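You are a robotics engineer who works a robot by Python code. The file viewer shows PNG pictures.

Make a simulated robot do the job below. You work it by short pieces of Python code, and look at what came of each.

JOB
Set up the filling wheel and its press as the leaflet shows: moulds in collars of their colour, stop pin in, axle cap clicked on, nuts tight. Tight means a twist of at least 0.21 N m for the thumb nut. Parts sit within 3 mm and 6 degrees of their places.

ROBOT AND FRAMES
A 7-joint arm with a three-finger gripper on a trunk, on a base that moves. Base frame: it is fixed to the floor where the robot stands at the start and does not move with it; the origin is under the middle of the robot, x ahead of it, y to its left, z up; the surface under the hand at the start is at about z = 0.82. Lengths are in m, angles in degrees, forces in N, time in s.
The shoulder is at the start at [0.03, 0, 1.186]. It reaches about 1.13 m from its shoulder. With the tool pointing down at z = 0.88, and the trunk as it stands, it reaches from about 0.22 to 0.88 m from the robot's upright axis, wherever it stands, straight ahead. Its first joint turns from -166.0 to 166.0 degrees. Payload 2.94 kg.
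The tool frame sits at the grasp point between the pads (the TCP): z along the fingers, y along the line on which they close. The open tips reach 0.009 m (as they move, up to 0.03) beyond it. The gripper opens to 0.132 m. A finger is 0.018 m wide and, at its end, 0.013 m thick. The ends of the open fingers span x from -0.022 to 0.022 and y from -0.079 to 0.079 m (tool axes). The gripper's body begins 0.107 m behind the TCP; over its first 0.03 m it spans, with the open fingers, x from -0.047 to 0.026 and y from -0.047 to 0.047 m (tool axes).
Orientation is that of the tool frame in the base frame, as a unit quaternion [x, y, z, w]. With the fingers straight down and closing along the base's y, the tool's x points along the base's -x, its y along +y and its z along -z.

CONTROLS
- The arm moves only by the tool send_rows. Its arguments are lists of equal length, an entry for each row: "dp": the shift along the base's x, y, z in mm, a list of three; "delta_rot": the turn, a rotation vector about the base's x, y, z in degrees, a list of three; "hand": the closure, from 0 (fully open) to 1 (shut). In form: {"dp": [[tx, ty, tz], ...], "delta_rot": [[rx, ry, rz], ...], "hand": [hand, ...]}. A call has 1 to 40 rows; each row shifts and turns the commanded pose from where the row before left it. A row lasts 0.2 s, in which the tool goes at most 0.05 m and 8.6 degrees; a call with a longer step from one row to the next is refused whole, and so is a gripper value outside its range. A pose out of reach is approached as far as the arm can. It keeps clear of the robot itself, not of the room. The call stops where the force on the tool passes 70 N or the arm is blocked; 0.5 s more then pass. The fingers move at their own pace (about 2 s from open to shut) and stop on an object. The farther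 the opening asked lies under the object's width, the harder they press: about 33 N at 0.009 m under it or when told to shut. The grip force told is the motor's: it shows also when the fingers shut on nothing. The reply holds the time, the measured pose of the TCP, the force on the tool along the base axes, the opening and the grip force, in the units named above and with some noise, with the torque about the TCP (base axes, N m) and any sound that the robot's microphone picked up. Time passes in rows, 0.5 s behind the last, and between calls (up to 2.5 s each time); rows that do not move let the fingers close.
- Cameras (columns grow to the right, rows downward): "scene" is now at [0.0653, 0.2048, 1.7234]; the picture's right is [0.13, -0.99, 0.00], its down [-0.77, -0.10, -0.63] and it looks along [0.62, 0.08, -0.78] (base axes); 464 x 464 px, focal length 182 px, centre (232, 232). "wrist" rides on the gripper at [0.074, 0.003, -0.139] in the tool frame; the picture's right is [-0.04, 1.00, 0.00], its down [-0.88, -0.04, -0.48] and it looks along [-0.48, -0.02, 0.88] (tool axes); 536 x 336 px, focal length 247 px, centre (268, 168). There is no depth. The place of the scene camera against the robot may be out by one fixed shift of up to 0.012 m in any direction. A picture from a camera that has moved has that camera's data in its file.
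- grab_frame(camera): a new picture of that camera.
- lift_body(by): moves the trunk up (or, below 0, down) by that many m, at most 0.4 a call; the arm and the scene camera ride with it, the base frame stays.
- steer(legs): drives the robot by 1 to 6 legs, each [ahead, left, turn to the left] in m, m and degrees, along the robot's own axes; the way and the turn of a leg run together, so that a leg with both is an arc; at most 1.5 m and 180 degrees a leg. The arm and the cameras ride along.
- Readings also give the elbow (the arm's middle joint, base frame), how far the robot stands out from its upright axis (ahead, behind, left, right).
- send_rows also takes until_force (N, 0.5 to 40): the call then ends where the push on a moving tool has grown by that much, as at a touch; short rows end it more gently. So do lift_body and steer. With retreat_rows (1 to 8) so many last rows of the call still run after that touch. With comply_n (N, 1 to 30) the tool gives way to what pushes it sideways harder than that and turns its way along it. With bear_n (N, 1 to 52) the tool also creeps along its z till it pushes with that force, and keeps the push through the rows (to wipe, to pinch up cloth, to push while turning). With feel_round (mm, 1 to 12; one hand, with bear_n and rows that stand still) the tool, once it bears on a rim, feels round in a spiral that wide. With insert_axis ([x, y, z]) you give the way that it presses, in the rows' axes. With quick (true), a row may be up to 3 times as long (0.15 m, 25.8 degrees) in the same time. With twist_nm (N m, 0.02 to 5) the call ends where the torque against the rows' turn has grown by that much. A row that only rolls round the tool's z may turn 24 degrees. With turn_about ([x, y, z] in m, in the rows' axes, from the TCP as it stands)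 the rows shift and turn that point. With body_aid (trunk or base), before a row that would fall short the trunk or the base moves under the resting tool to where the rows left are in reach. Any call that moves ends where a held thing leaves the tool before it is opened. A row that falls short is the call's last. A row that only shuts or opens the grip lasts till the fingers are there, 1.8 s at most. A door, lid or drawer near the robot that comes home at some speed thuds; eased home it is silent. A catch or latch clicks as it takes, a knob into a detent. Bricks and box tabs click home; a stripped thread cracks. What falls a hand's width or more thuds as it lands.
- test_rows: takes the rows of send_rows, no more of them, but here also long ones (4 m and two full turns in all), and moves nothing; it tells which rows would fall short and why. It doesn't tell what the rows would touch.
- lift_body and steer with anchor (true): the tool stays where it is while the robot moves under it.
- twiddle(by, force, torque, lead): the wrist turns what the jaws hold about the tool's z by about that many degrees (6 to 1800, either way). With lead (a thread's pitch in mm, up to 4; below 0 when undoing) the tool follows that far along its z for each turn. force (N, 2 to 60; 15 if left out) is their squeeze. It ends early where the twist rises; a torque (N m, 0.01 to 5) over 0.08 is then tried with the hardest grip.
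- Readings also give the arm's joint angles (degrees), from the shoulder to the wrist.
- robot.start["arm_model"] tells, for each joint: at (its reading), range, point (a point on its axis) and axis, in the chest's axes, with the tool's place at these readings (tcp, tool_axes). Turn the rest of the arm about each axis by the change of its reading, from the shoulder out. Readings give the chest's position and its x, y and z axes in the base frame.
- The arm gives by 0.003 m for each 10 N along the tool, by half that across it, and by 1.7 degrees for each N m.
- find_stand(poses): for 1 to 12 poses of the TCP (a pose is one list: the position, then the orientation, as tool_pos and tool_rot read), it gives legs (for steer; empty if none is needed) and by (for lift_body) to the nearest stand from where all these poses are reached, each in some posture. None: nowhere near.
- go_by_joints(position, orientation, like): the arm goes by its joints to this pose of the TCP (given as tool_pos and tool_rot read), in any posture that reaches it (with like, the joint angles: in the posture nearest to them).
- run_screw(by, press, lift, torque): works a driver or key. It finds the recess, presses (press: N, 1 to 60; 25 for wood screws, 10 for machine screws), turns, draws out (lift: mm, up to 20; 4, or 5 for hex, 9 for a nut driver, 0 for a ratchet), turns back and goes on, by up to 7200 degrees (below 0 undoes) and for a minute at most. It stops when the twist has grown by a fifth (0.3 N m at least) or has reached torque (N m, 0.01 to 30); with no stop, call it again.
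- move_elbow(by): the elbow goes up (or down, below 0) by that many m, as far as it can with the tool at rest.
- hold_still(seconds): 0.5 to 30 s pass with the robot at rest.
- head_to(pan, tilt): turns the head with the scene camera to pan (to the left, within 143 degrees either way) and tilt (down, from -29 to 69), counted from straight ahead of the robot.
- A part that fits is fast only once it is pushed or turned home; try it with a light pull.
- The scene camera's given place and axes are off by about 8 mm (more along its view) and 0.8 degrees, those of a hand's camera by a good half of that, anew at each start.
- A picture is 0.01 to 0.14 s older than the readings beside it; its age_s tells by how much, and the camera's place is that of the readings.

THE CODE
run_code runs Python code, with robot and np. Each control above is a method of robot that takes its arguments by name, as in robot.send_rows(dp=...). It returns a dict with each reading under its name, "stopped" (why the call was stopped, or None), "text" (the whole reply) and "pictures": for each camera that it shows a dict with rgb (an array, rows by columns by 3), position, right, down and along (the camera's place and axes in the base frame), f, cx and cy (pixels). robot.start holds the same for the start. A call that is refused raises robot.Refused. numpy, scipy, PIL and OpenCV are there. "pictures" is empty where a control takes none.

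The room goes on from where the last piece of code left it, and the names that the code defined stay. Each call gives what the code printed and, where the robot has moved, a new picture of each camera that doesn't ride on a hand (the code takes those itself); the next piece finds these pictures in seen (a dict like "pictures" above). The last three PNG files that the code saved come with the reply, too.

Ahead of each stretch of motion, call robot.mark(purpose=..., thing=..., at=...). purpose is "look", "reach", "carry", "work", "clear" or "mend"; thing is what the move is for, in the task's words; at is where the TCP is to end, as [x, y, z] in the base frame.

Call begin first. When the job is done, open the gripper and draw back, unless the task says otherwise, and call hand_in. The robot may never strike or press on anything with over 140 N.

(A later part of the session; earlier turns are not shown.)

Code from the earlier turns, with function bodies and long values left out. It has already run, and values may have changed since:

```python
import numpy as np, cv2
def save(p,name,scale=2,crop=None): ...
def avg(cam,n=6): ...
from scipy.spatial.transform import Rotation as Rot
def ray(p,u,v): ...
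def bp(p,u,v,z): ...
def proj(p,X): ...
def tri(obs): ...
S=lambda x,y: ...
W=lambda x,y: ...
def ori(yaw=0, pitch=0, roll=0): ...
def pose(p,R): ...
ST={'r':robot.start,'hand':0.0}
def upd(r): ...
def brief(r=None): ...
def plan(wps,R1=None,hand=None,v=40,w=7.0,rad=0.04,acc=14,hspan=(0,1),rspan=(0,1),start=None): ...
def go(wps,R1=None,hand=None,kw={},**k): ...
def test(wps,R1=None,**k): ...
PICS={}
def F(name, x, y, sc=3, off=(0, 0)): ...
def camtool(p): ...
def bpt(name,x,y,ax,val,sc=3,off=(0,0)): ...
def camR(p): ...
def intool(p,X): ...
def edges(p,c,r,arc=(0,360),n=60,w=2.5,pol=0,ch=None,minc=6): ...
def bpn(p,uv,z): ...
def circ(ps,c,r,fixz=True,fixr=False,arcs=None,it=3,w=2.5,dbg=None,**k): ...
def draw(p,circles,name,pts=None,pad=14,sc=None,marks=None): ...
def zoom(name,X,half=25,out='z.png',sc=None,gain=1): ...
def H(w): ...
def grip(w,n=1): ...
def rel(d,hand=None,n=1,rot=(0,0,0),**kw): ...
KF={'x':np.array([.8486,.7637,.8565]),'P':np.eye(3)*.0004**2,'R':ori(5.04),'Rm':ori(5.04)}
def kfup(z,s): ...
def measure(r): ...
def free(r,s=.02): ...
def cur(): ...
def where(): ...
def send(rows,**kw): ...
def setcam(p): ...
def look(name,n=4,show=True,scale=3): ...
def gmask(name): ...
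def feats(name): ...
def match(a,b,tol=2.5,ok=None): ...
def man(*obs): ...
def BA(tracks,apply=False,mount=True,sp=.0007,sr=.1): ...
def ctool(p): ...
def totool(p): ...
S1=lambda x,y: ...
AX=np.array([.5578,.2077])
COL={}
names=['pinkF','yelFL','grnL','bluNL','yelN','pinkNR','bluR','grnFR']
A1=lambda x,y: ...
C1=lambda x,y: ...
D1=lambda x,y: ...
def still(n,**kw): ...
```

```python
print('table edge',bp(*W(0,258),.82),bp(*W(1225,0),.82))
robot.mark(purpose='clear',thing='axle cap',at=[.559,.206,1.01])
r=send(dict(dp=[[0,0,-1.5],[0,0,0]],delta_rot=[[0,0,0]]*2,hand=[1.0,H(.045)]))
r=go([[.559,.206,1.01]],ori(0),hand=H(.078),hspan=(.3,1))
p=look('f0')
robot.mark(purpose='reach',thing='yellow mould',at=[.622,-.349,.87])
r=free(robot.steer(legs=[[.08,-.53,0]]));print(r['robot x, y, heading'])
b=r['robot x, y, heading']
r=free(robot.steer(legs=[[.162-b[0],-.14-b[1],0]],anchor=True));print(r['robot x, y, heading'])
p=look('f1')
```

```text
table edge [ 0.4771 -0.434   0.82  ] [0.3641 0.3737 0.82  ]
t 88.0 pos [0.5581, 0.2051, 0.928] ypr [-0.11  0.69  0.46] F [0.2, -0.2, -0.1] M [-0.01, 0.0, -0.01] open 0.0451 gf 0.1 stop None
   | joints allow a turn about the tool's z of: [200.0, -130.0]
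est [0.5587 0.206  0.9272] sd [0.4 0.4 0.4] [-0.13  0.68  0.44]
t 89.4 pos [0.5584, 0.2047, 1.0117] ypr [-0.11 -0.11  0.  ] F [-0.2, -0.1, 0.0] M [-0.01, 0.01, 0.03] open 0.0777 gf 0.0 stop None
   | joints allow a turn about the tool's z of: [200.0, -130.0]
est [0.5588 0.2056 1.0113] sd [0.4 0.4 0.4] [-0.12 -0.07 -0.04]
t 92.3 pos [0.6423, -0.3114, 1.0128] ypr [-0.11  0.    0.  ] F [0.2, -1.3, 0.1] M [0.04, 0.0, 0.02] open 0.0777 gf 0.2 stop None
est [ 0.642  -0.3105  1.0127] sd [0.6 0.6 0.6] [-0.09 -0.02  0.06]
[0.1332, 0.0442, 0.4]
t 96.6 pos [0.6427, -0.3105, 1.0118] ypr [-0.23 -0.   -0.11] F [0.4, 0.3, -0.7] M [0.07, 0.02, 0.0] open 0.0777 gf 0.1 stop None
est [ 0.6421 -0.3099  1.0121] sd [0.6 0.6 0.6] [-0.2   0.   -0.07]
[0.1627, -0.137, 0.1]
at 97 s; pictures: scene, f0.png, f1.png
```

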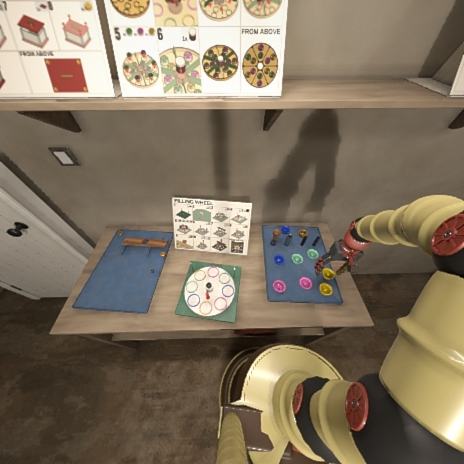

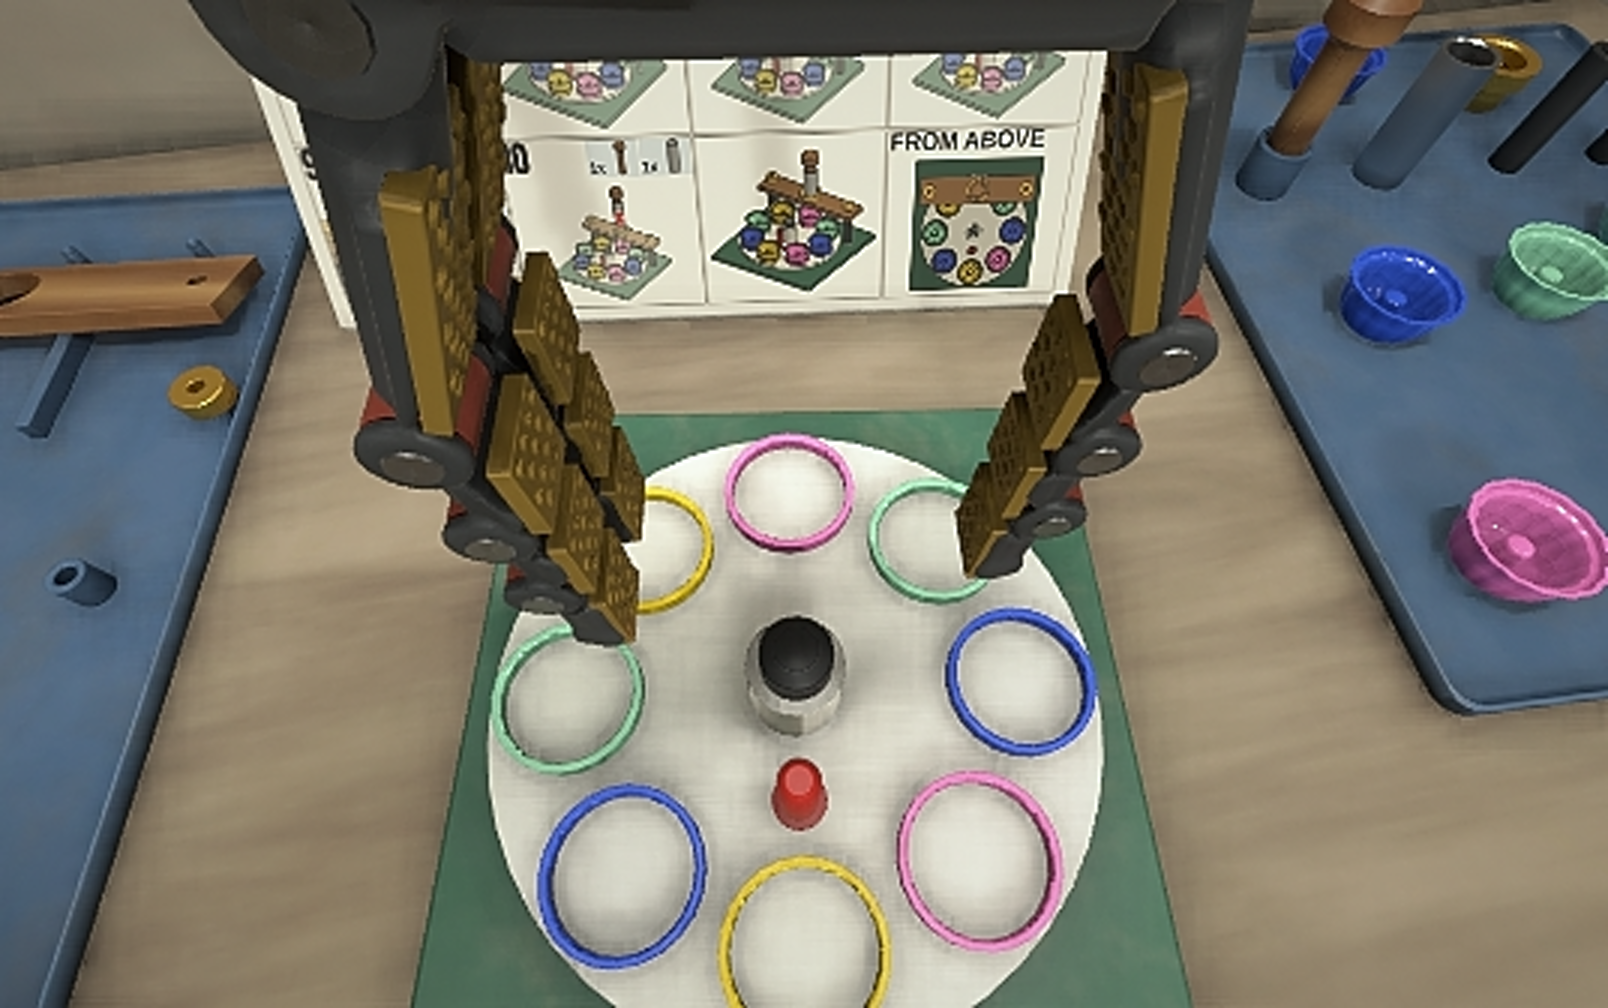

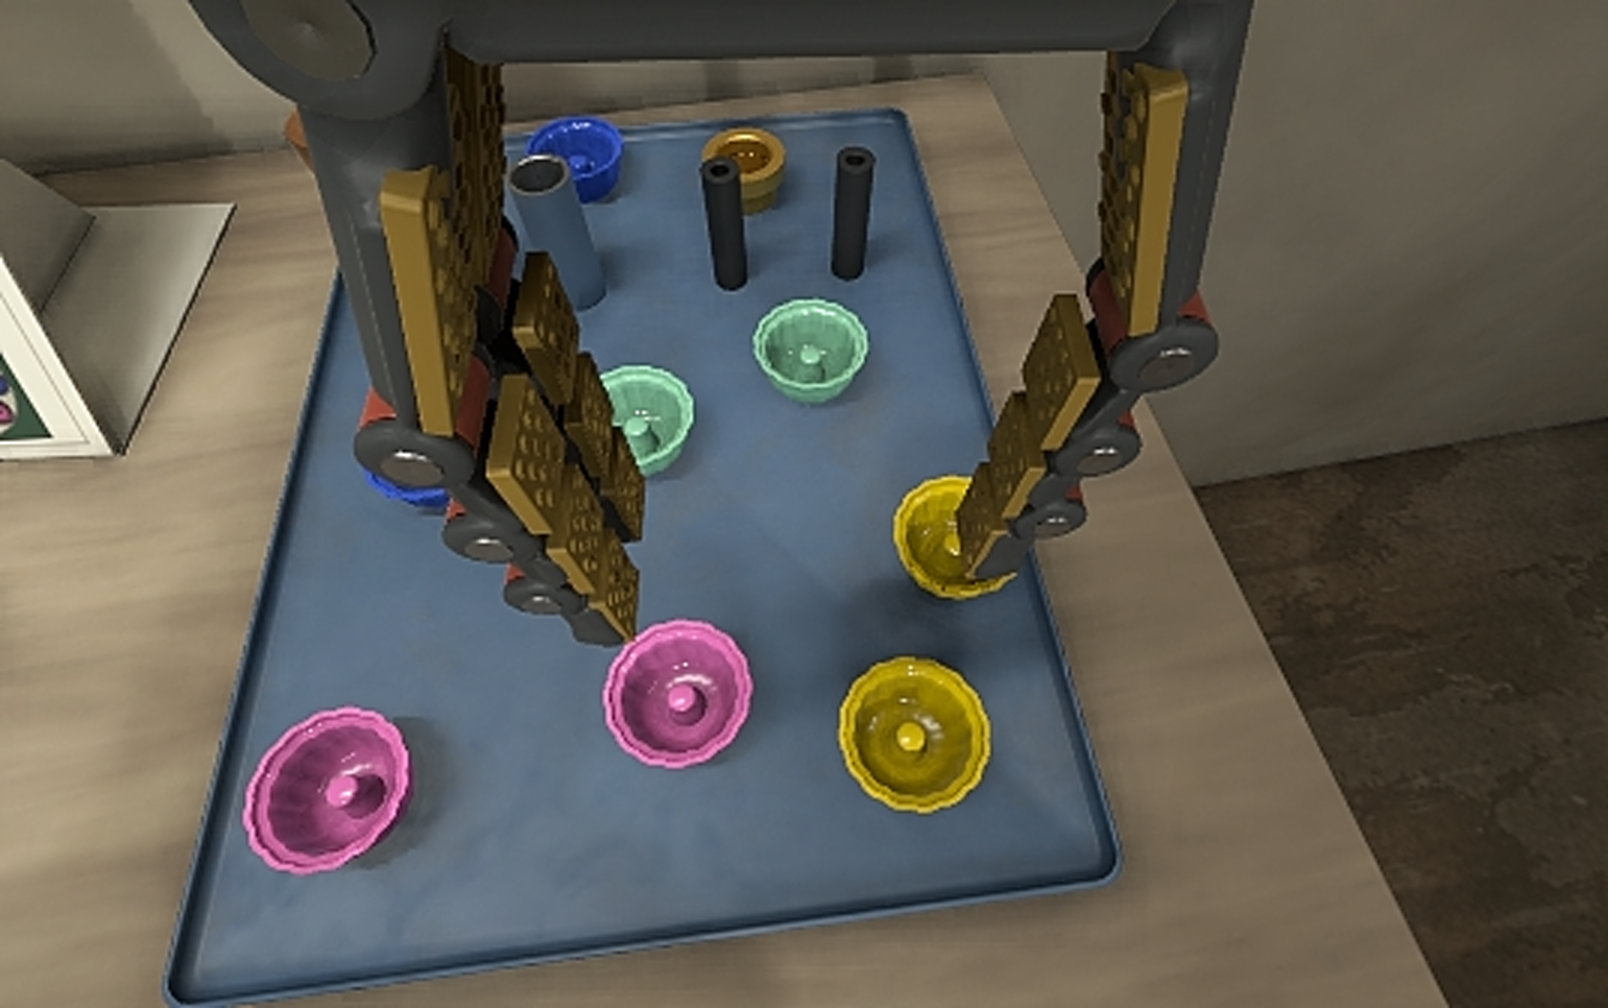

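```python
p=PICS['f1']
circ([PICS['w0'],p],[.6217,-.3493,.853],.029,fixz=False,w=3,pol=-1,ch=(.5,.5,-1),arcs=[(-170,10)],dbg='a.png')
circ([PICS['w0'],p],[.6412,-.2566,.853],.029,fixz=False,w=3,pol=-1,ch=(1,-1,0),arcs=[(-170,10)])
circ([PICS['f0'],p],[.6094,-.1259,.853],.029,fixz=False,w=3,pol=-1,ch=(1,-1,0),arcs=[(-30,60),(120,220)])
print('spring',*tri([F('f0',1470,52),F('f1',540,173),W(459,769),F('l1',1558,572)]))
print('bush',*tri([F('f1',744,150),W(403,786)]))
print('blue2',*tri([F('f1',575,146),W(513,788),F('f0',1338,52)]))
for n,a in [('sl1',(731,279)),('sl2',(848,268)),('spring',(581,293))]: print(n,bp(*F('f1',*a),.826))
for z in(.9,.905,.91): print(z,bp(*F('f1',720,170),z),bp(*F('f1',856,159),z))
p=PICS['f0']
for i,n in enumerate(names):
    a=np.radians(-.8+45*i)
    ch={'p':(1,-2,1),'y':(1,1,-2),'g':(-2,1,1),'b':(-1,-1,2)}[n[0]]
    COL[n]=circ(p,[*(AX+.088*np.array([np.cos(a),np.sin(a)])),.863],.029,w=2,pol=-1,ch=np.array(ch)/2,dbg='b.png' if i==5 else None)
    d=COL[n][0][:2]-AX;print(n,np.linalg.norm(d),np.degrees(np.arctan2(d[1],d[0])))
```

```text
circle [ 0.6243 -0.353   0.8502] r 0.0295 n 60 med px 0.11
circle [ 0.6446 -0.2597  0.8505] r 0.0296 n 60 med px 0.11
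circle [ 0.6142 -0.1272  0.8492] r 0.0298 n 61 med px 0.21
spring [ 0.893  -0.1904  0.9015] [array([-1.1,  1. ]), array([-0.3, -0.6]), array([0.4, 0.4]), array([-0.1, -1.2])]
bush [ 0.9709 -0.2887  0.8514] [array([ 0.2, -1.9]), array([-0.4,  1.2])]
blue2 [ 0.9835 -0.1844  0.8475] [array([-0.2, -2.3]), array([0.2, 1.4]), array([-0.7,  0. ])]
sl1 [ 0.8943 -0.2789  0.826 ]
sl2 [ 0.9001 -0.3489  0.826 ]
spring [ 0.8872 -0.1912  0.826 ]
0.9 [ 0.8945 -0.2797  0.9   ] [ 0.8998 -0.349   0.9   ]
0.905 [ 0.8879 -0.2802  0.905 ] [ 0.8931 -0.3481  0.905 ]
0.91 [ 0.8813 -0.2807  0.91  ] [ 0.8864 -0.3473  0.91  ]
circle [0.6452 0.2078 0.863 ] r 0.0290 n 60 med px 0.22
pinkF 0.08744588426896222 0.049223393491683254
circle [0.6192 0.2723 0.863 ] r 0.0308 n 41 med px 0.12
yelFL 0.08909956918849932 46.47403774181419
circle [0.5582 0.2958 0.863 ] r 0.0290 n 52 med px 0.22
grnL 0.0881381696327837 89.7216197529199
circle [0.4959 0.271  0.863 ] r 0.0286 n 60 med px 0.09
bluNL 0.08854314434381062 134.39784306953794
circle [0.4696 0.209  0.863 ] r 0.0285 n 43 med px 0.08
yelN 0.08818256925723478 179.139689908744
circle [0.495  0.1468 0.863 ] r 0.0286 n 60 med px 0.08
pinkNR 0.08748695632640033 -135.9028712026147
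circle [0.5567 0.1207 0.863 ] r 0.0287 n 60 med px 0.16
bluR 0.08696602619554106 -90.7178223756164
circle [0.6185 0.1456 0.863 ] r 0.0293 n 41 med px 0.20
grnFR 0.08684019456694474 -45.64580295069277
at 97 s; pictures: a.png, b.png
```

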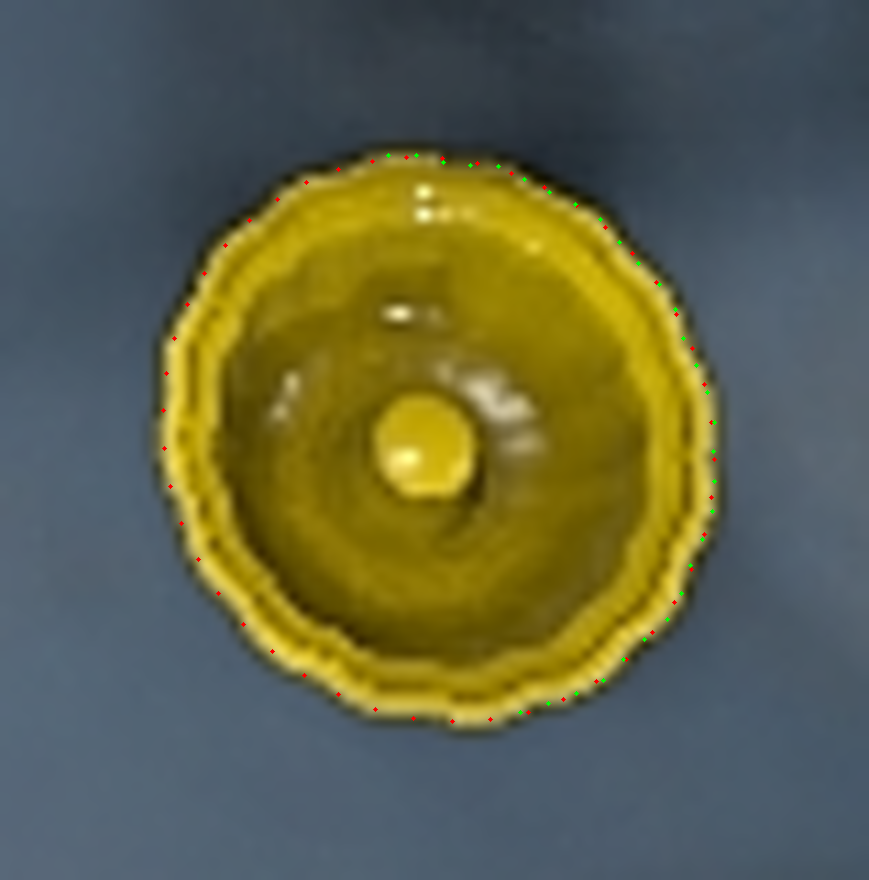

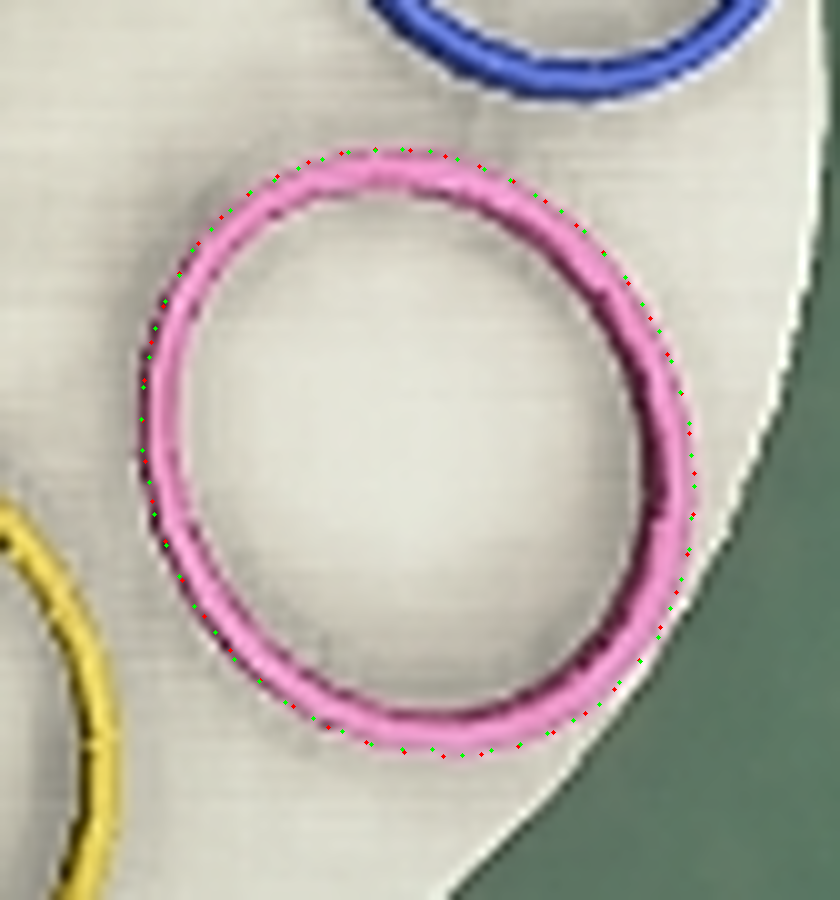

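```python
CH={'p':(1,-1,0),'y':(.5,.5,-1),'g':(0,1,-1),'b':(-.5,-.5,1)}
ZM=.851
def fitmould(p,c,col,yaw,dbg=None,w=4):
    return circ(p,[c[0],c[1],ZM],.0295,w=w,pol=-1,ch=CH[col],arcs=[(yaw-60,yaw+60)],fixr=True,dbg=dbg) if 0 else circ(p,[c[0],c[1],ZM],.0295,w=w,pol=-1,ch=CH[col],arcs=[(yaw-100,yaw+55),(yaw+235,yaw+260)],dbg=dbg)
robot.mark(purpose='reach',thing='yellow mould',at=[.624,-.353,.87])
r=go([[.624,-.352,.96],[.624,-.352,.915]],ori(0),v=35)
p=look('g1')
c,_=fitmould(p,[.6243,-.353],'y',0,'a.png')
circ([PICS['f1'],p],c,.0295,fixz=False,pol=-1,ch=CH['y'],arcs=[(-100,55)])
```

```text
t 98.3 pos [0.6232, -0.3513, 0.9167] ypr [-0.23  0.    0.  ] F [0.2, 0.3, -0.1] M [-0.02, -0.02, 0.0] open 0.0777 gf 0.0 stop None
   | joints allow a turn about the tool's z of: [190.0, -140.0]
est [ 0.6235 -0.3509  0.9164] sd [0.5 0.5 0.5] [-0.2   0.01 -0.01]
circle [ 0.6246 -0.3525  0.851 ] r 0.0295 n 33 med px 0.18
circle [ 0.6236 -0.3524  0.8535] r 0.0292 n 50 med px 0.15
at 98 s; pictures: scene, g1.png, a.png
```

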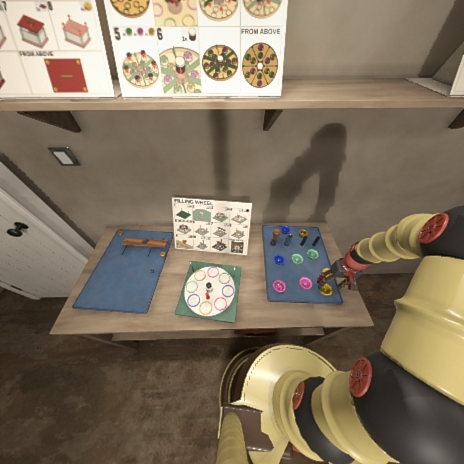

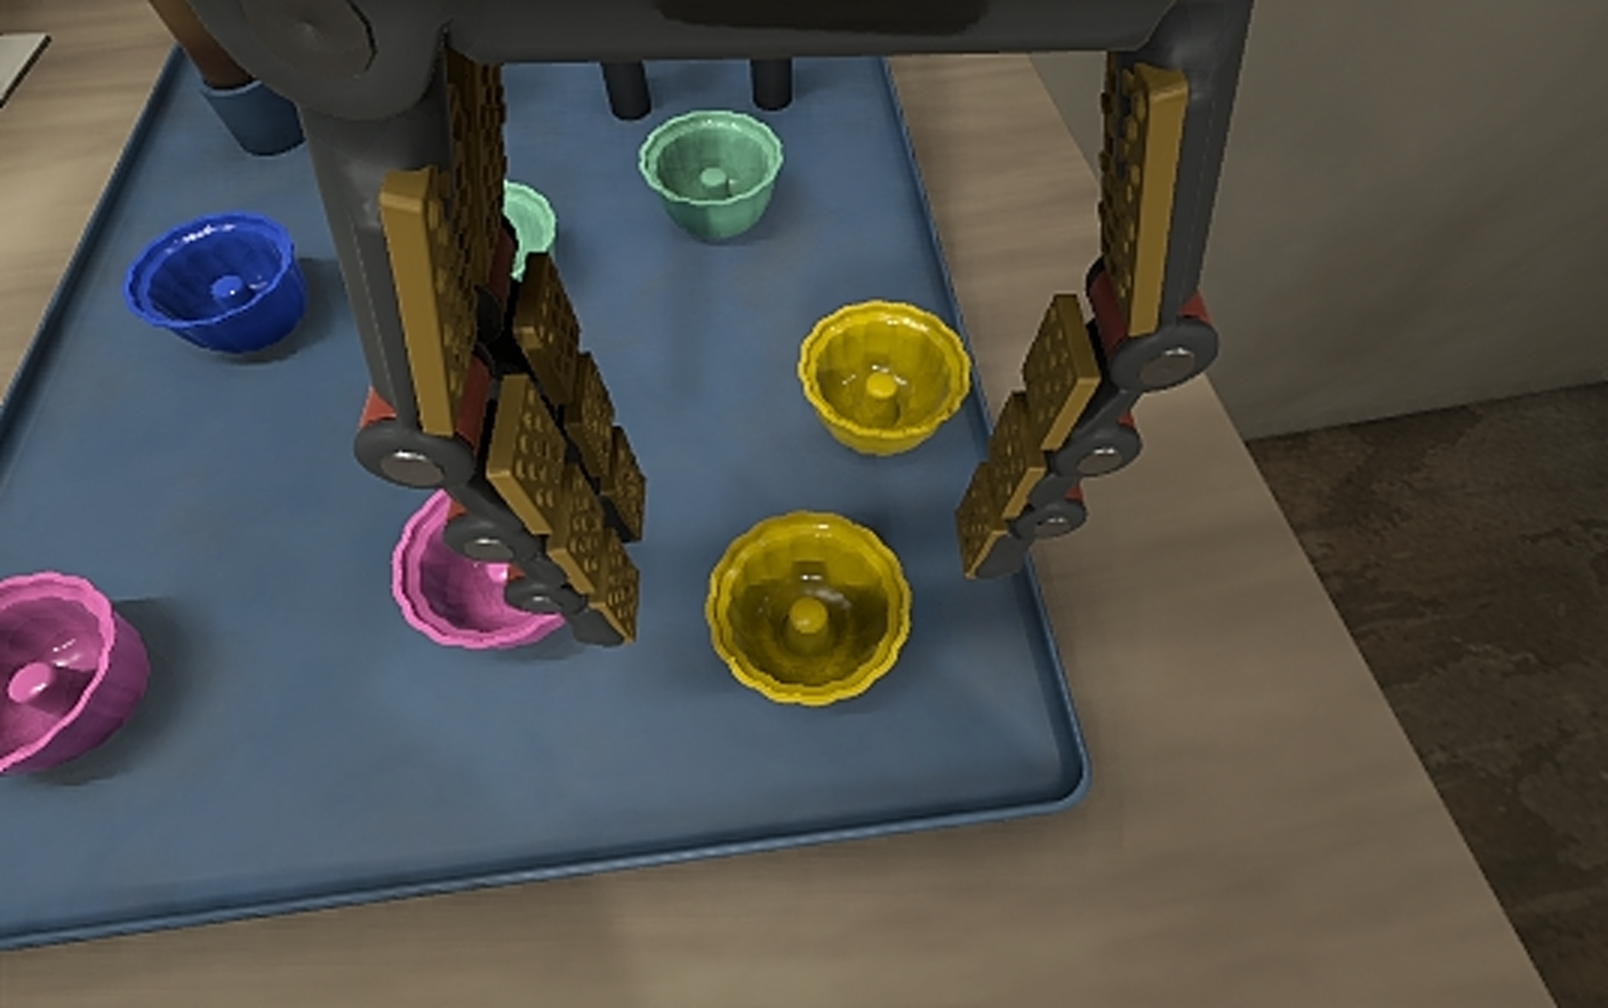

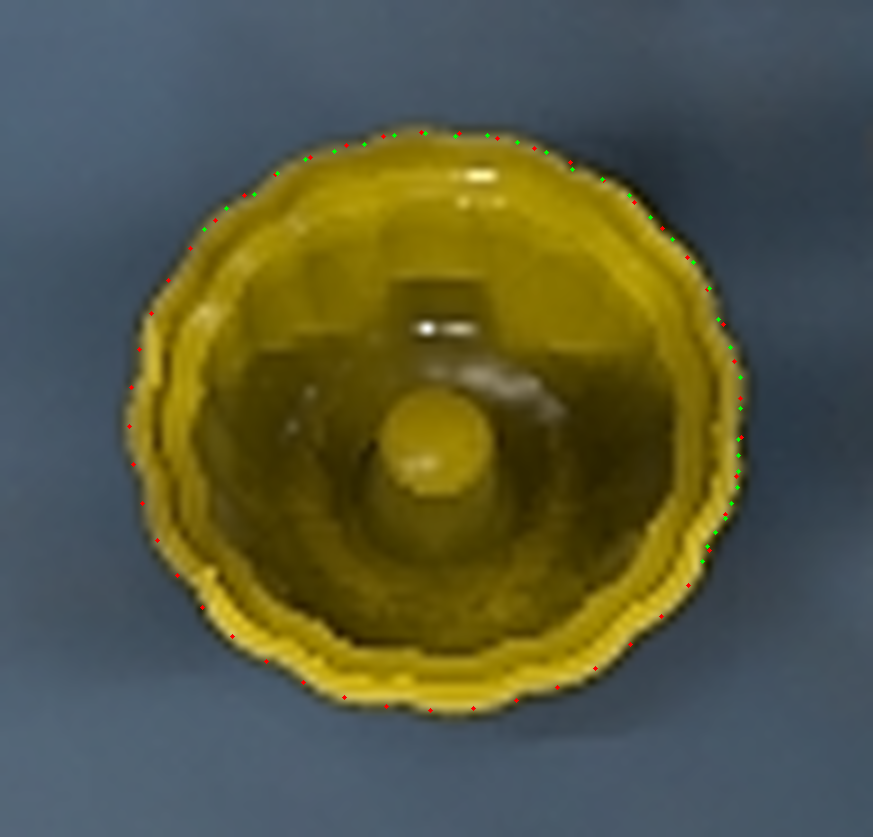

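```python
ZM=.852
def fitmould(p,c,col,dbg=None,w=4):
    return circ(p,[c[0],c[1],ZM],.0295,w=w,pol=-1,ch=CH[col],dbg=dbg)
def yawR(y): return Rot.from_euler('z',y,degrees=True)
c,_=fitmould(p,c,'y')
tgt=np.array([c[0],c[1],.870])-yawR(0).apply([-.0008,.0006,0])
r=go([tgt],v=25)
r=grip(.053,2)
p=look('g2',show=False);q=totool(p);dz=KF['x'][2]-ZM
m,_=circ(q,[0,0,-dz],.0295,pol=-1,ch=CH['y'],arcs=[(-60,60),(120,240)],dbg='a.png')
```

```text
circle [ 0.6242 -0.3525  0.852 ] r 0.0293 n 60 med px 0.22
t 99.7 pos [0.6266, -0.3545, 0.8684] ypr [-0.23  0.    0.  ] F [0.2, 1.1, -0.5] M [-0.03, 0.02, 0.0] open 0.0777 gf 0.0 stop None
   | joints allow a turn about the tool's z of: [190.0, -140.0]
est [ 0.6254 -0.3535  0.8692] sd [0.4 0.4 0.4] [-0.16  0.   -0.02]
t 100.8 pos [0.6265, -0.3544, 0.8687] ypr [-0.23  0.    0.  ] F [0.3, 0.2, 1.7] M [-0.01, -0.02, -0.01] open 0.0573 gf 9.9 stop None
   | mean force: [-0.02, 0.08, 0.16]
   | joints allow a turn about the tool's z of: [190.0, -140.0]
est [ 0.6256 -0.3537  0.869 ] sd [0.4 0.4 0.4] [-0.16  0.04 -0.  ]
circle [-0.0015  0.001  -0.017 ] r 0.0294 n 40 med px 0.33
at 101 s; pictures: scene, a.png
```

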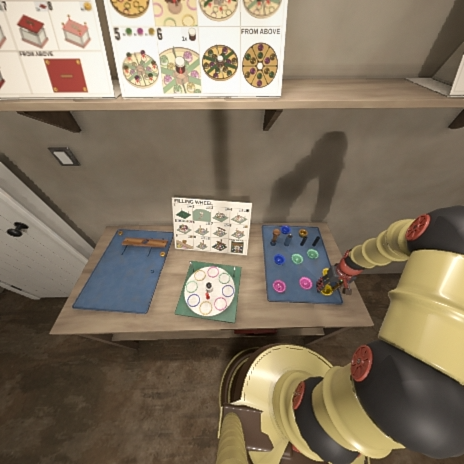

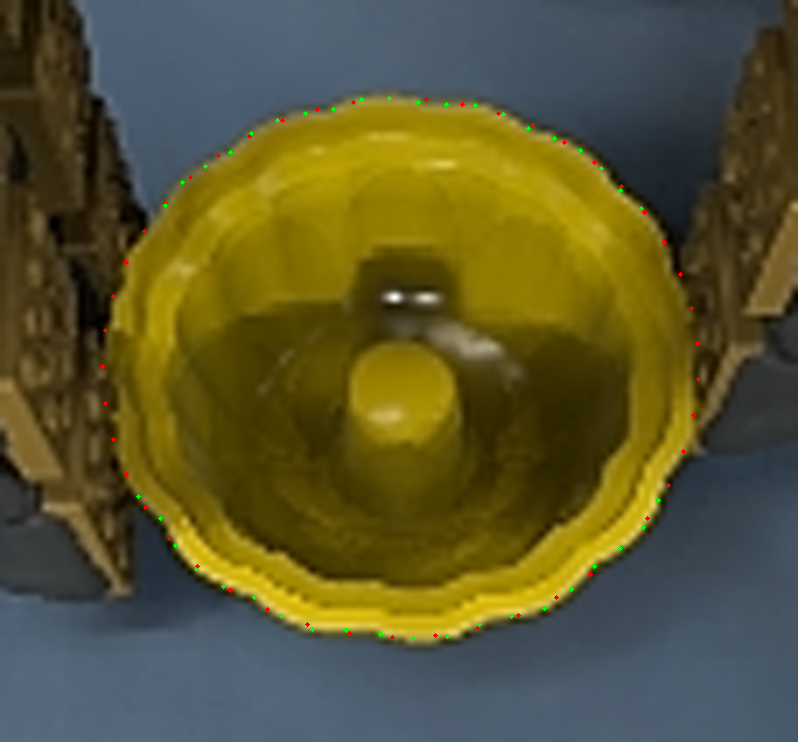

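```python
WC=np.array([.5574,.2083]);WA=-.7
def collar(i): a=np.radians(WA+45*i);return WC+.0877*np.array([np.cos(a),np.sin(a)])
CC={'p':(.5,-1,.5),'y':(.5,.5,-1),'g':(-1,.5,.5),'b':(-.5,-.5,1)}
t=collar(4)-yawR(0).apply([m[0],m[1],0])[:2]
robot.mark(purpose='carry',thing='yellow mould',at=[t[0],t[1],.90])
x=KF['x']
r=go([[x[0],x[1],.965],[t[0],t[1]-.02,.975],[t[0],t[1],.925]],ori(0),v=45)
p=look('g3');q=totool(p)
m2,_=circ(q,[0,0,-dz],.0295,pol=-1,ch=CH['y'],arcs=[(-60,60)],fixr=True)
for i in(3,5,6):
    c,_=circ(p,[*collar(i),.863],.0288,w=3,pol=-1,ch=CC[names[i][0]]);print(i,c[:2]-collar(i))
```

```text
t 105.6 pos [0.4724, 0.2056, 0.9243] ypr [-0.23  0.11 -0.11] F [-0.4, -0.3, -0.3] M [0.0, -0.02, 0.0] open 0.0573 gf 8.9 stop None
   | joints allow a turn about the tool's z of: [120.0, -220.0]
est [0.4718 0.207  0.9246] sd [0.5 0.5 0.5] [-0.2   0.07 -0.13]
circle [-0.0018  0.001  -0.017 ] r 0.0295 n 20 med px 0.32
circle [0.4954 0.2694 0.863 ] r 0.0300 n 34 med px 0.30
3 [-0.0007 -0.0017]
circle [0.4939 0.1465 0.863 ] r 0.0287 n 36 med px 0.17
5 [-0.0007 -0.0006]
circle [0.5563 0.1199 0.863 ] r 0.0287 n 31 med px 0.33
6 [-0.     -0.0008]
at 106 s; pictures: scene, g3.png
```

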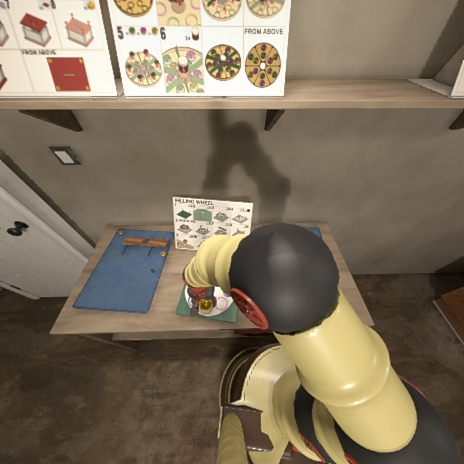

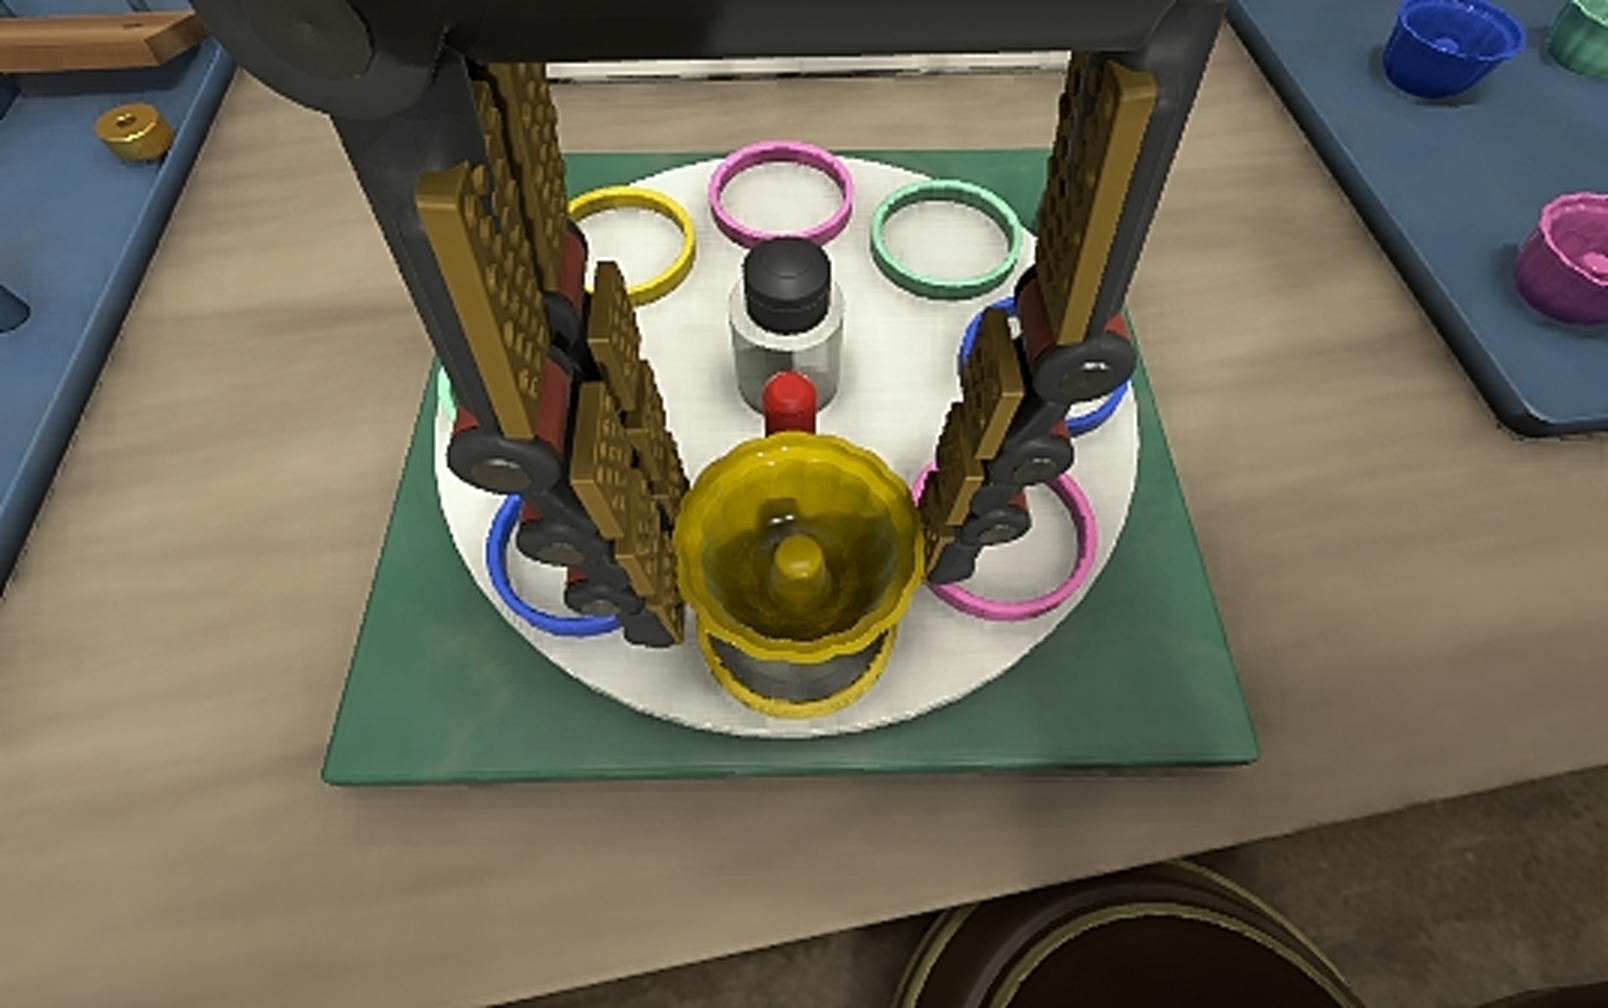

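```python
def fitcollar(p,i,yaw,dbg=None):
    c,_=circ(p,[*collar(i),.8575],.0283,w=3,pol=-1,ch=CC[names[i][0]],arcs=[(yaw+125,yaw+235)],fixr=True,dbg=dbg);print('collar off',c[:2]-collar(i));return c[:2]
cl=fitcollar(p,4,0,'a.png')
t=cl-yawR(0).apply([(m[0]+m2[0])/2,m2[1],0])[:2];print(t-KF['x'][:2])
r=go([[*t,.915],[*t,.896]],v=8,rad=.005,kw=dict(until_force=4))
p=look('g4',show=False);zoom('g4',(800,580),70,'b.png')
```

```text
circle [0.4685 0.2085 0.8575] r 0.0283 n 18 med px 0.11
collar off [-0.0012 -0.0008]
[-0.0016  0.0005]
t 107.2 pos [0.4689, 0.2073, 0.8969] ypr [-0.23 -0.   -0.11] F [0.6, 0.3, 1.8] M [0.02, -0.03, 0.01] open 0.0573 gf 9.5 stop None
   | joints allow a turn about the tool's z of: [120.0, -220.0]
est [0.4695 0.2078 0.8966] sd [0.4 0.4 0.4] [-0.18  0.03 -0.05]
b.png sc 6 off (196, 123)
at 107 s; pictures: scene, a.png, b.png
```

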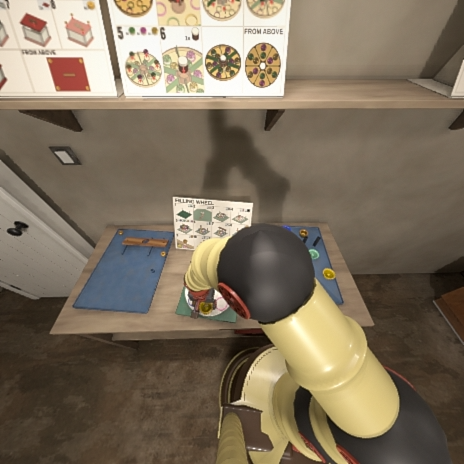

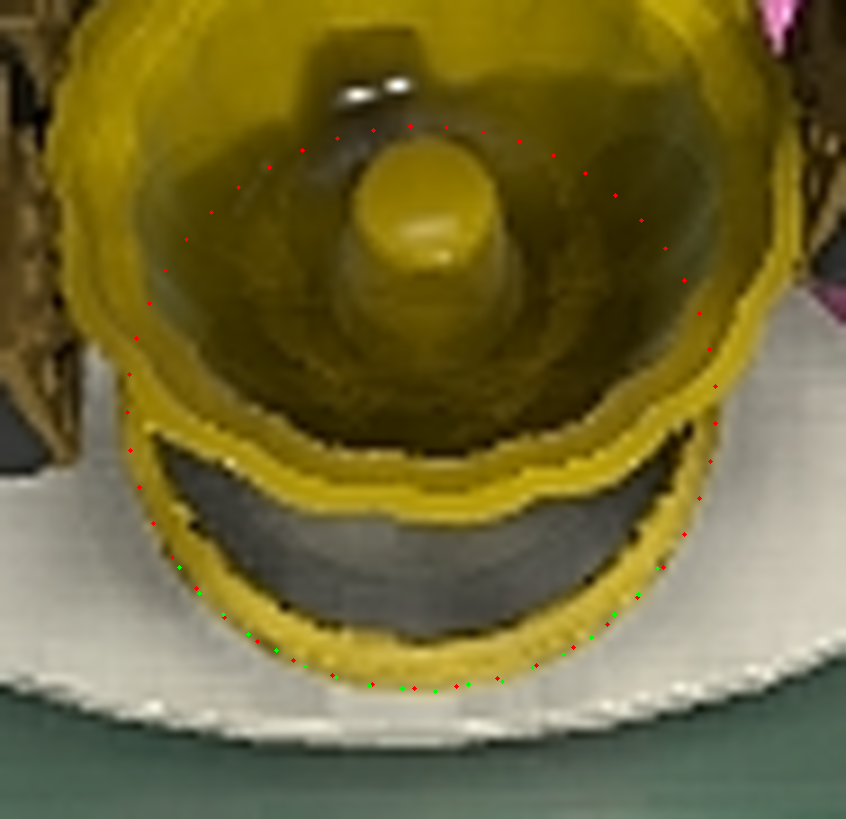

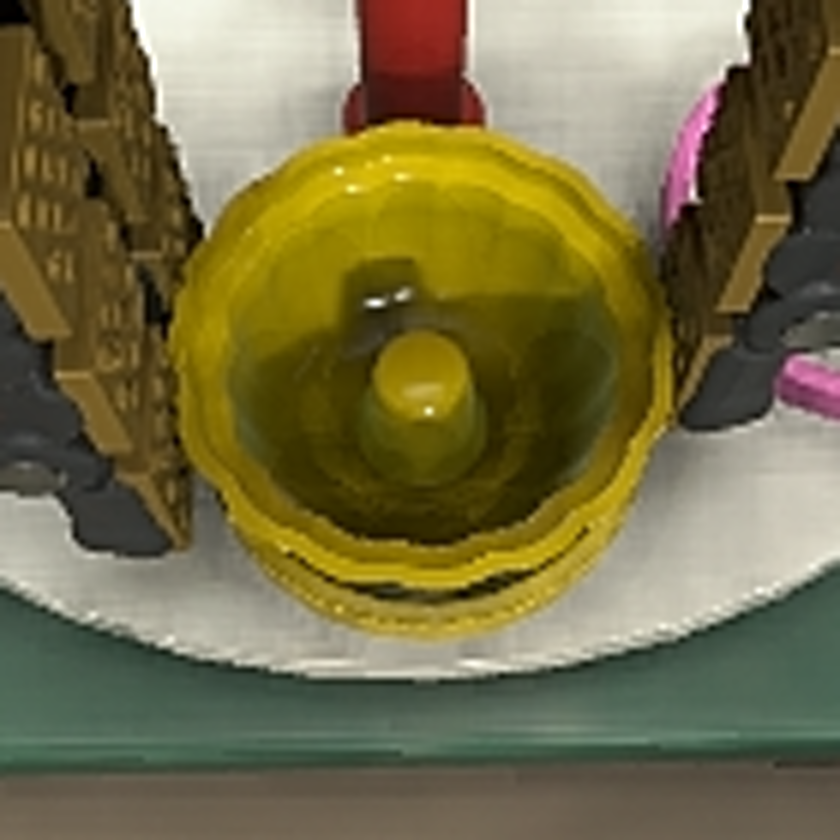

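```python
robot.mark(purpose='clear',thing='yellow mould',at=[.4695,.2078,.97])
r=send(dict(dp=[[0,0,3],[0,0,0]],delta_rot=[[0,0,0]]*2,hand=[ST['hand'],H(.074)]))
p=look('g5',show=False);zoom('g5',(800,580),70,'b.png')
circ(p,[*cl,.8835],.0295,pol=-1,ch=CC['y'],arcs=[(-80,80)])
circ(p,[*cl,.8575],.0283,w=3,pol=-1,ch=CC['y'],arcs=[(125,235)],fixr=True)
c,_=fitmould(PICS['g1'],[.708,-.382],'y')
robot.mark(purpose='reach',thing='yellow mould',at=[c[0],c[1],.87])
x=KF['x']
r=go([[x[0],x[1],.975],[c[0],c[1],.985],[c[0],c[1],.915]],ori(0),v=45,hand=H(.078),hspan=(.3,1))
p=look('g6')
c,_=fitmould(p,c,'y')
```

```text
t 108.3 pos [0.469, 0.2073, 0.8995] ypr [-0.23 -0.   -0.11] F [-0.1, -0.7, 0.5] M [0.02, 0.0, 0.0] open 0.0738 gf 0.0 stop None
   | joints allow a turn about the tool's z of: [120.0, -220.0]
est [0.4694 0.2077 0.8995] sd [0.4 0.4 0.4] [-0.16  0.05 -0.11]
b.png sc 6 off (196, 123)
circle [0.4676 0.2085 0.8835] r 0.0289 n 26 med px 0.34
circle [0.4685 0.2083 0.8575] r 0.0283 n 18 med px 0.10
circle [ 0.709  -0.3828  0.852 ] r 0.0294 n 60 med px 0.21
t 113.5 pos [0.7099, -0.3827, 0.9148] ypr [-0.23  0.12  0.23] F [0.9, -0.7, -0.3] M [0.01, 0.0, 0.03] open 0.0778 gf 0.0 stop None
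   | joints allow a turn about the tool's z of: [190.0, -140.0]
est [ 0.7096 -0.3826  0.9153] sd [0.5 0.5 0.5] [-0.22  0.09  0.22]
circle [ 0.7092 -0.3831  0.852 ] r 0.0294 n 60 med px 0.20
at 114 s; pictures: scene, b.png, g6.png
```

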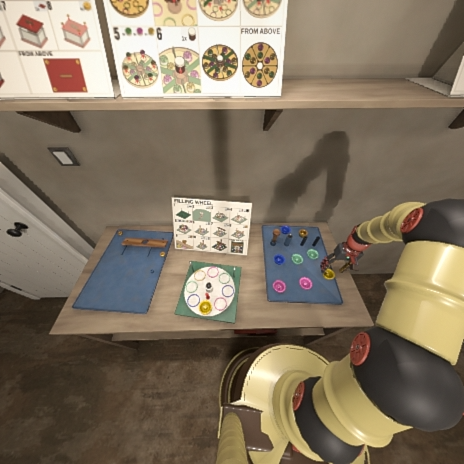

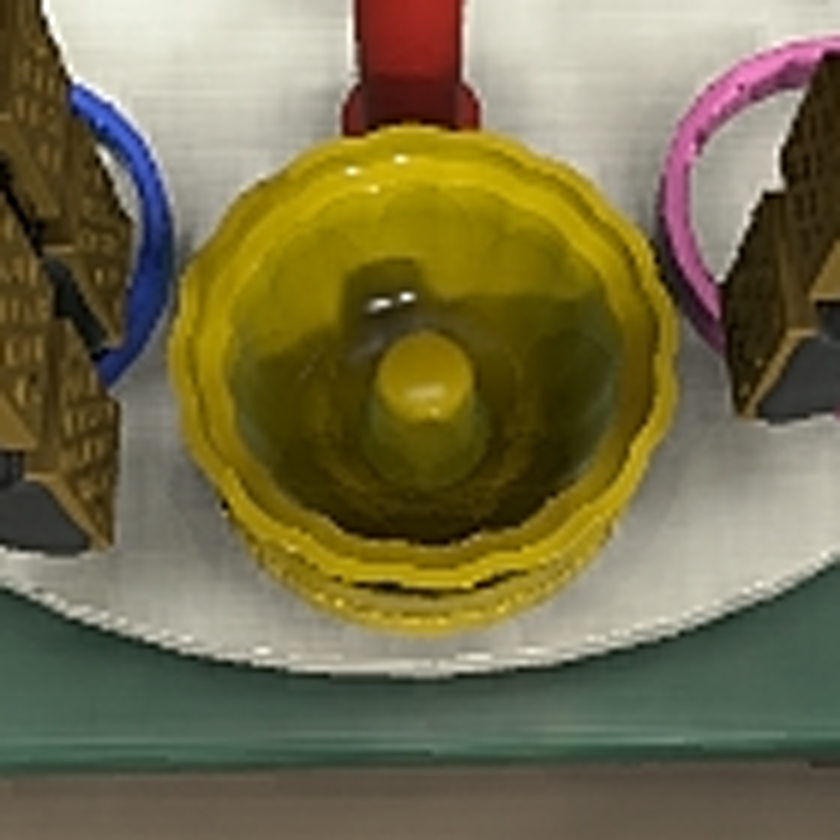

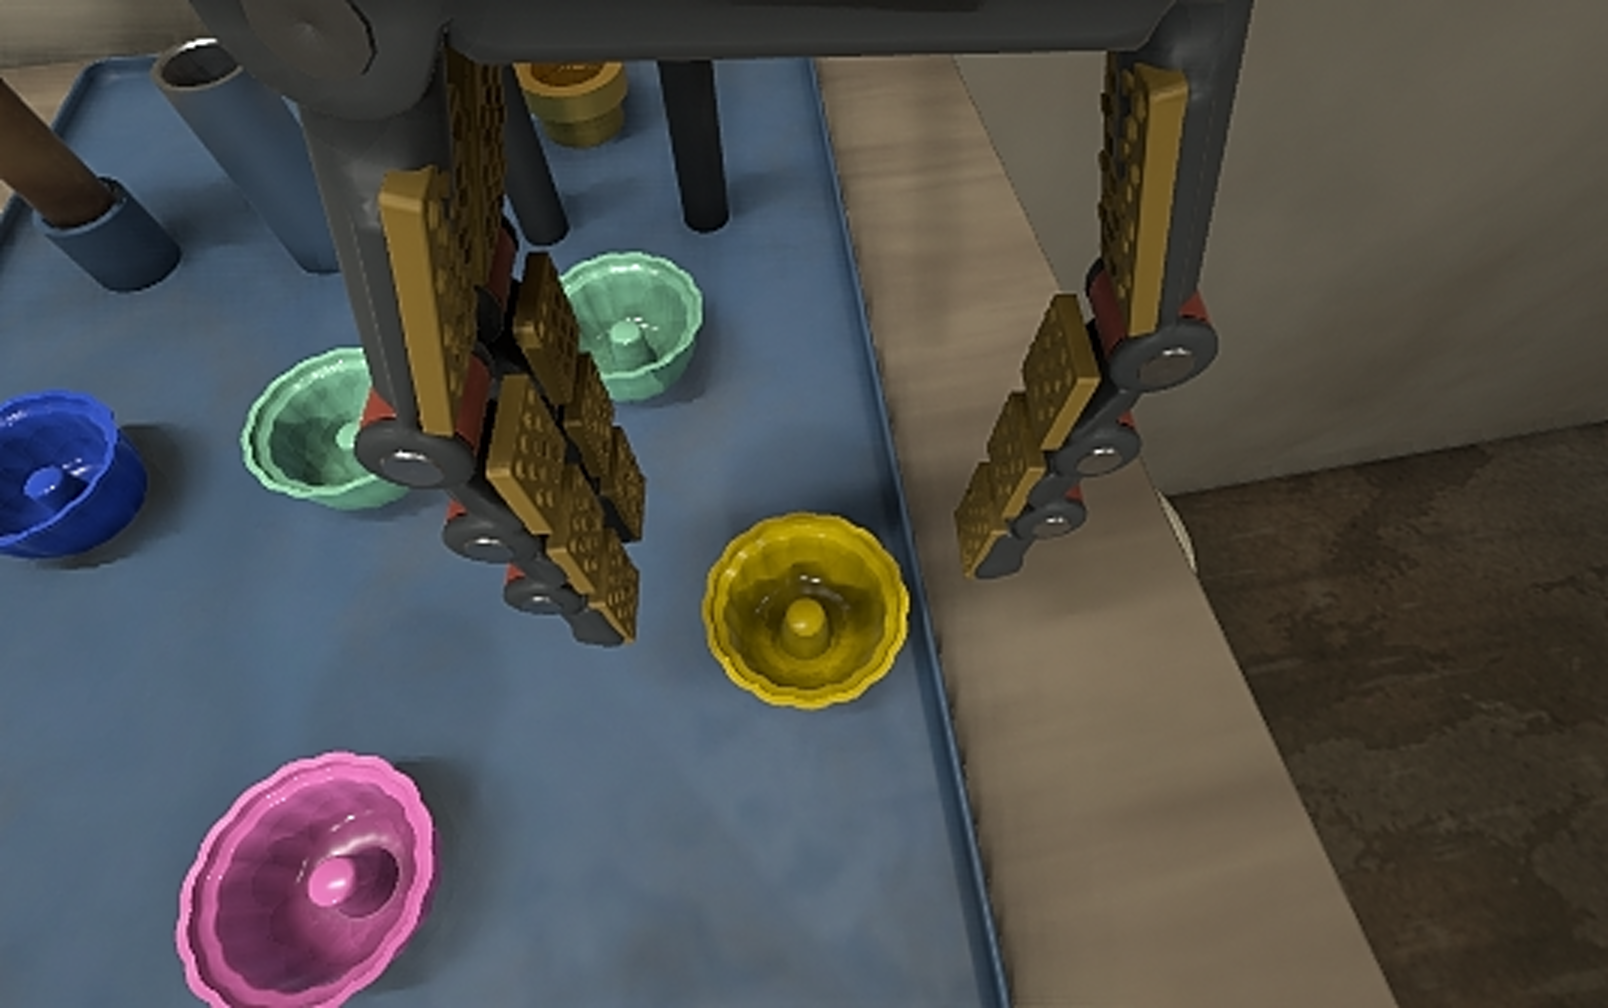

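```python
CN={'p':'pink mould','y':'yellow mould','g':'green mould','b':'blue mould'}
M={}
def take(c,yaw,col):
    tgt=np.array([c[0],c[1],.870])-yawR(yaw).apply([-.0008,.0006,0])
    r=go([tgt],v=25)
    r=grip(.0525,2)
    assert .054<r['opening']<.061 and r['grip_force']>5
    p=look('t',show=False);dz=KF['x'][2]-ZM
    m,_=circ(totool(p),[0,0,-dz],.0295,pol=-1,ch=CH[col],arcs=[(-60,60),(120,240)])
    M.update(m=m,dz=dz,col=col)
def bring(i,yaw,via=(),zt=1.0,name='h'):
    m=M['m'];t=collar(i)+[-.0007,-.0006]-yawR(yaw).apply([m[0],m[1],0])[:2]
    robot.mark(purpose='carry',thing=CN[M['col']],at=[t[0],t[1],.90])
    x=KF['x'];wp=[[x[0],x[1],zt],*via,[t[0],t[1],zt],[t[0],t[1],.932]]
    txt=robot.test_rows(**plan(wp,ori(yaw),v=48,rspan=(.12,.88)))['text'];assert 'every row is in reach' in txt,txt
    r=go(wp,ori(yaw),v=48,rspan=(.12,.88))
    p=look(name)
    m2,_=circ(totool(p),m,.0295,pol=-1,ch=CC[M['col']],arcs=[(-60,60)],fixr=True)
    M.update(cl=fitcollar(p,i,yaw,'a.png'),m2=m2,yaw=yaw,i=i)
    M['t']=M['cl']-yawR(yaw).apply([(m[0]+m2[0])/2,(m[1]+m2[1])/2,0])[:2];print('corr',M['t']-KF['x'][:2])
take(c,0,'y')
bring(1,45,name='h1')
```

```text
t 114.7 pos [0.7121, -0.383, 0.8704] ypr [-0.23  0.12  0.23] F [0.4, 0.2, -0.1] M [-0.01, -0.04, 0.03] open 0.0778 gf 0.0 stop None
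   | joints allow a turn about the tool's z of: [190.0, -140.0]
est [ 0.7109 -0.3831  0.8701] sd [0.4 0.4 0.4] [-0.18  0.18  0.21]
t 116.1 pos [0.7124, -0.3828, 0.8687] ypr [-0.23  0.23  0.23] F [-0.7, 0.2, 0.1] M [-0.01, 0.0, -0.02] open 0.0567 gf 12.3 stop None
   | mean force: [0.02, 0.09, 0.09]
   | joints allow a turn about the tool's z of: [190.0, -140.0]
est [ 0.7113 -0.3828  0.8698] sd [0.4 0.4 0.4] [-0.24  0.22  0.29]
circle [-0.0012  0.0009 -0.0178] r 0.0295 n 40 med px 0.34
t 121.4 pos [0.6218, 0.267, 0.9314] ypr [44.92 -0.04  0.11] F [0.3, 0.6, 0.3] M [-0.02, -0.01, 0.0] open 0.0567 gf 11.9 stop None
   | joints allow a turn about the tool's z of: [170.0, -170.0]
est [0.6217 0.2682 0.9319] sd [0.5 0.5 0.5] [44.92 -0.03  0.13]
circle [-0.0012  0.0009 -0.0178] r 0.0295 n 20 med px 0.26
circle [0.6193 0.2711 0.8575] r 0.0283 n 18 med px 0.10
collar off [-0.0008  0.0015]
corr [-0.0009  0.0031]
at 121 s; pictures: scene, h1.png, a.png
```

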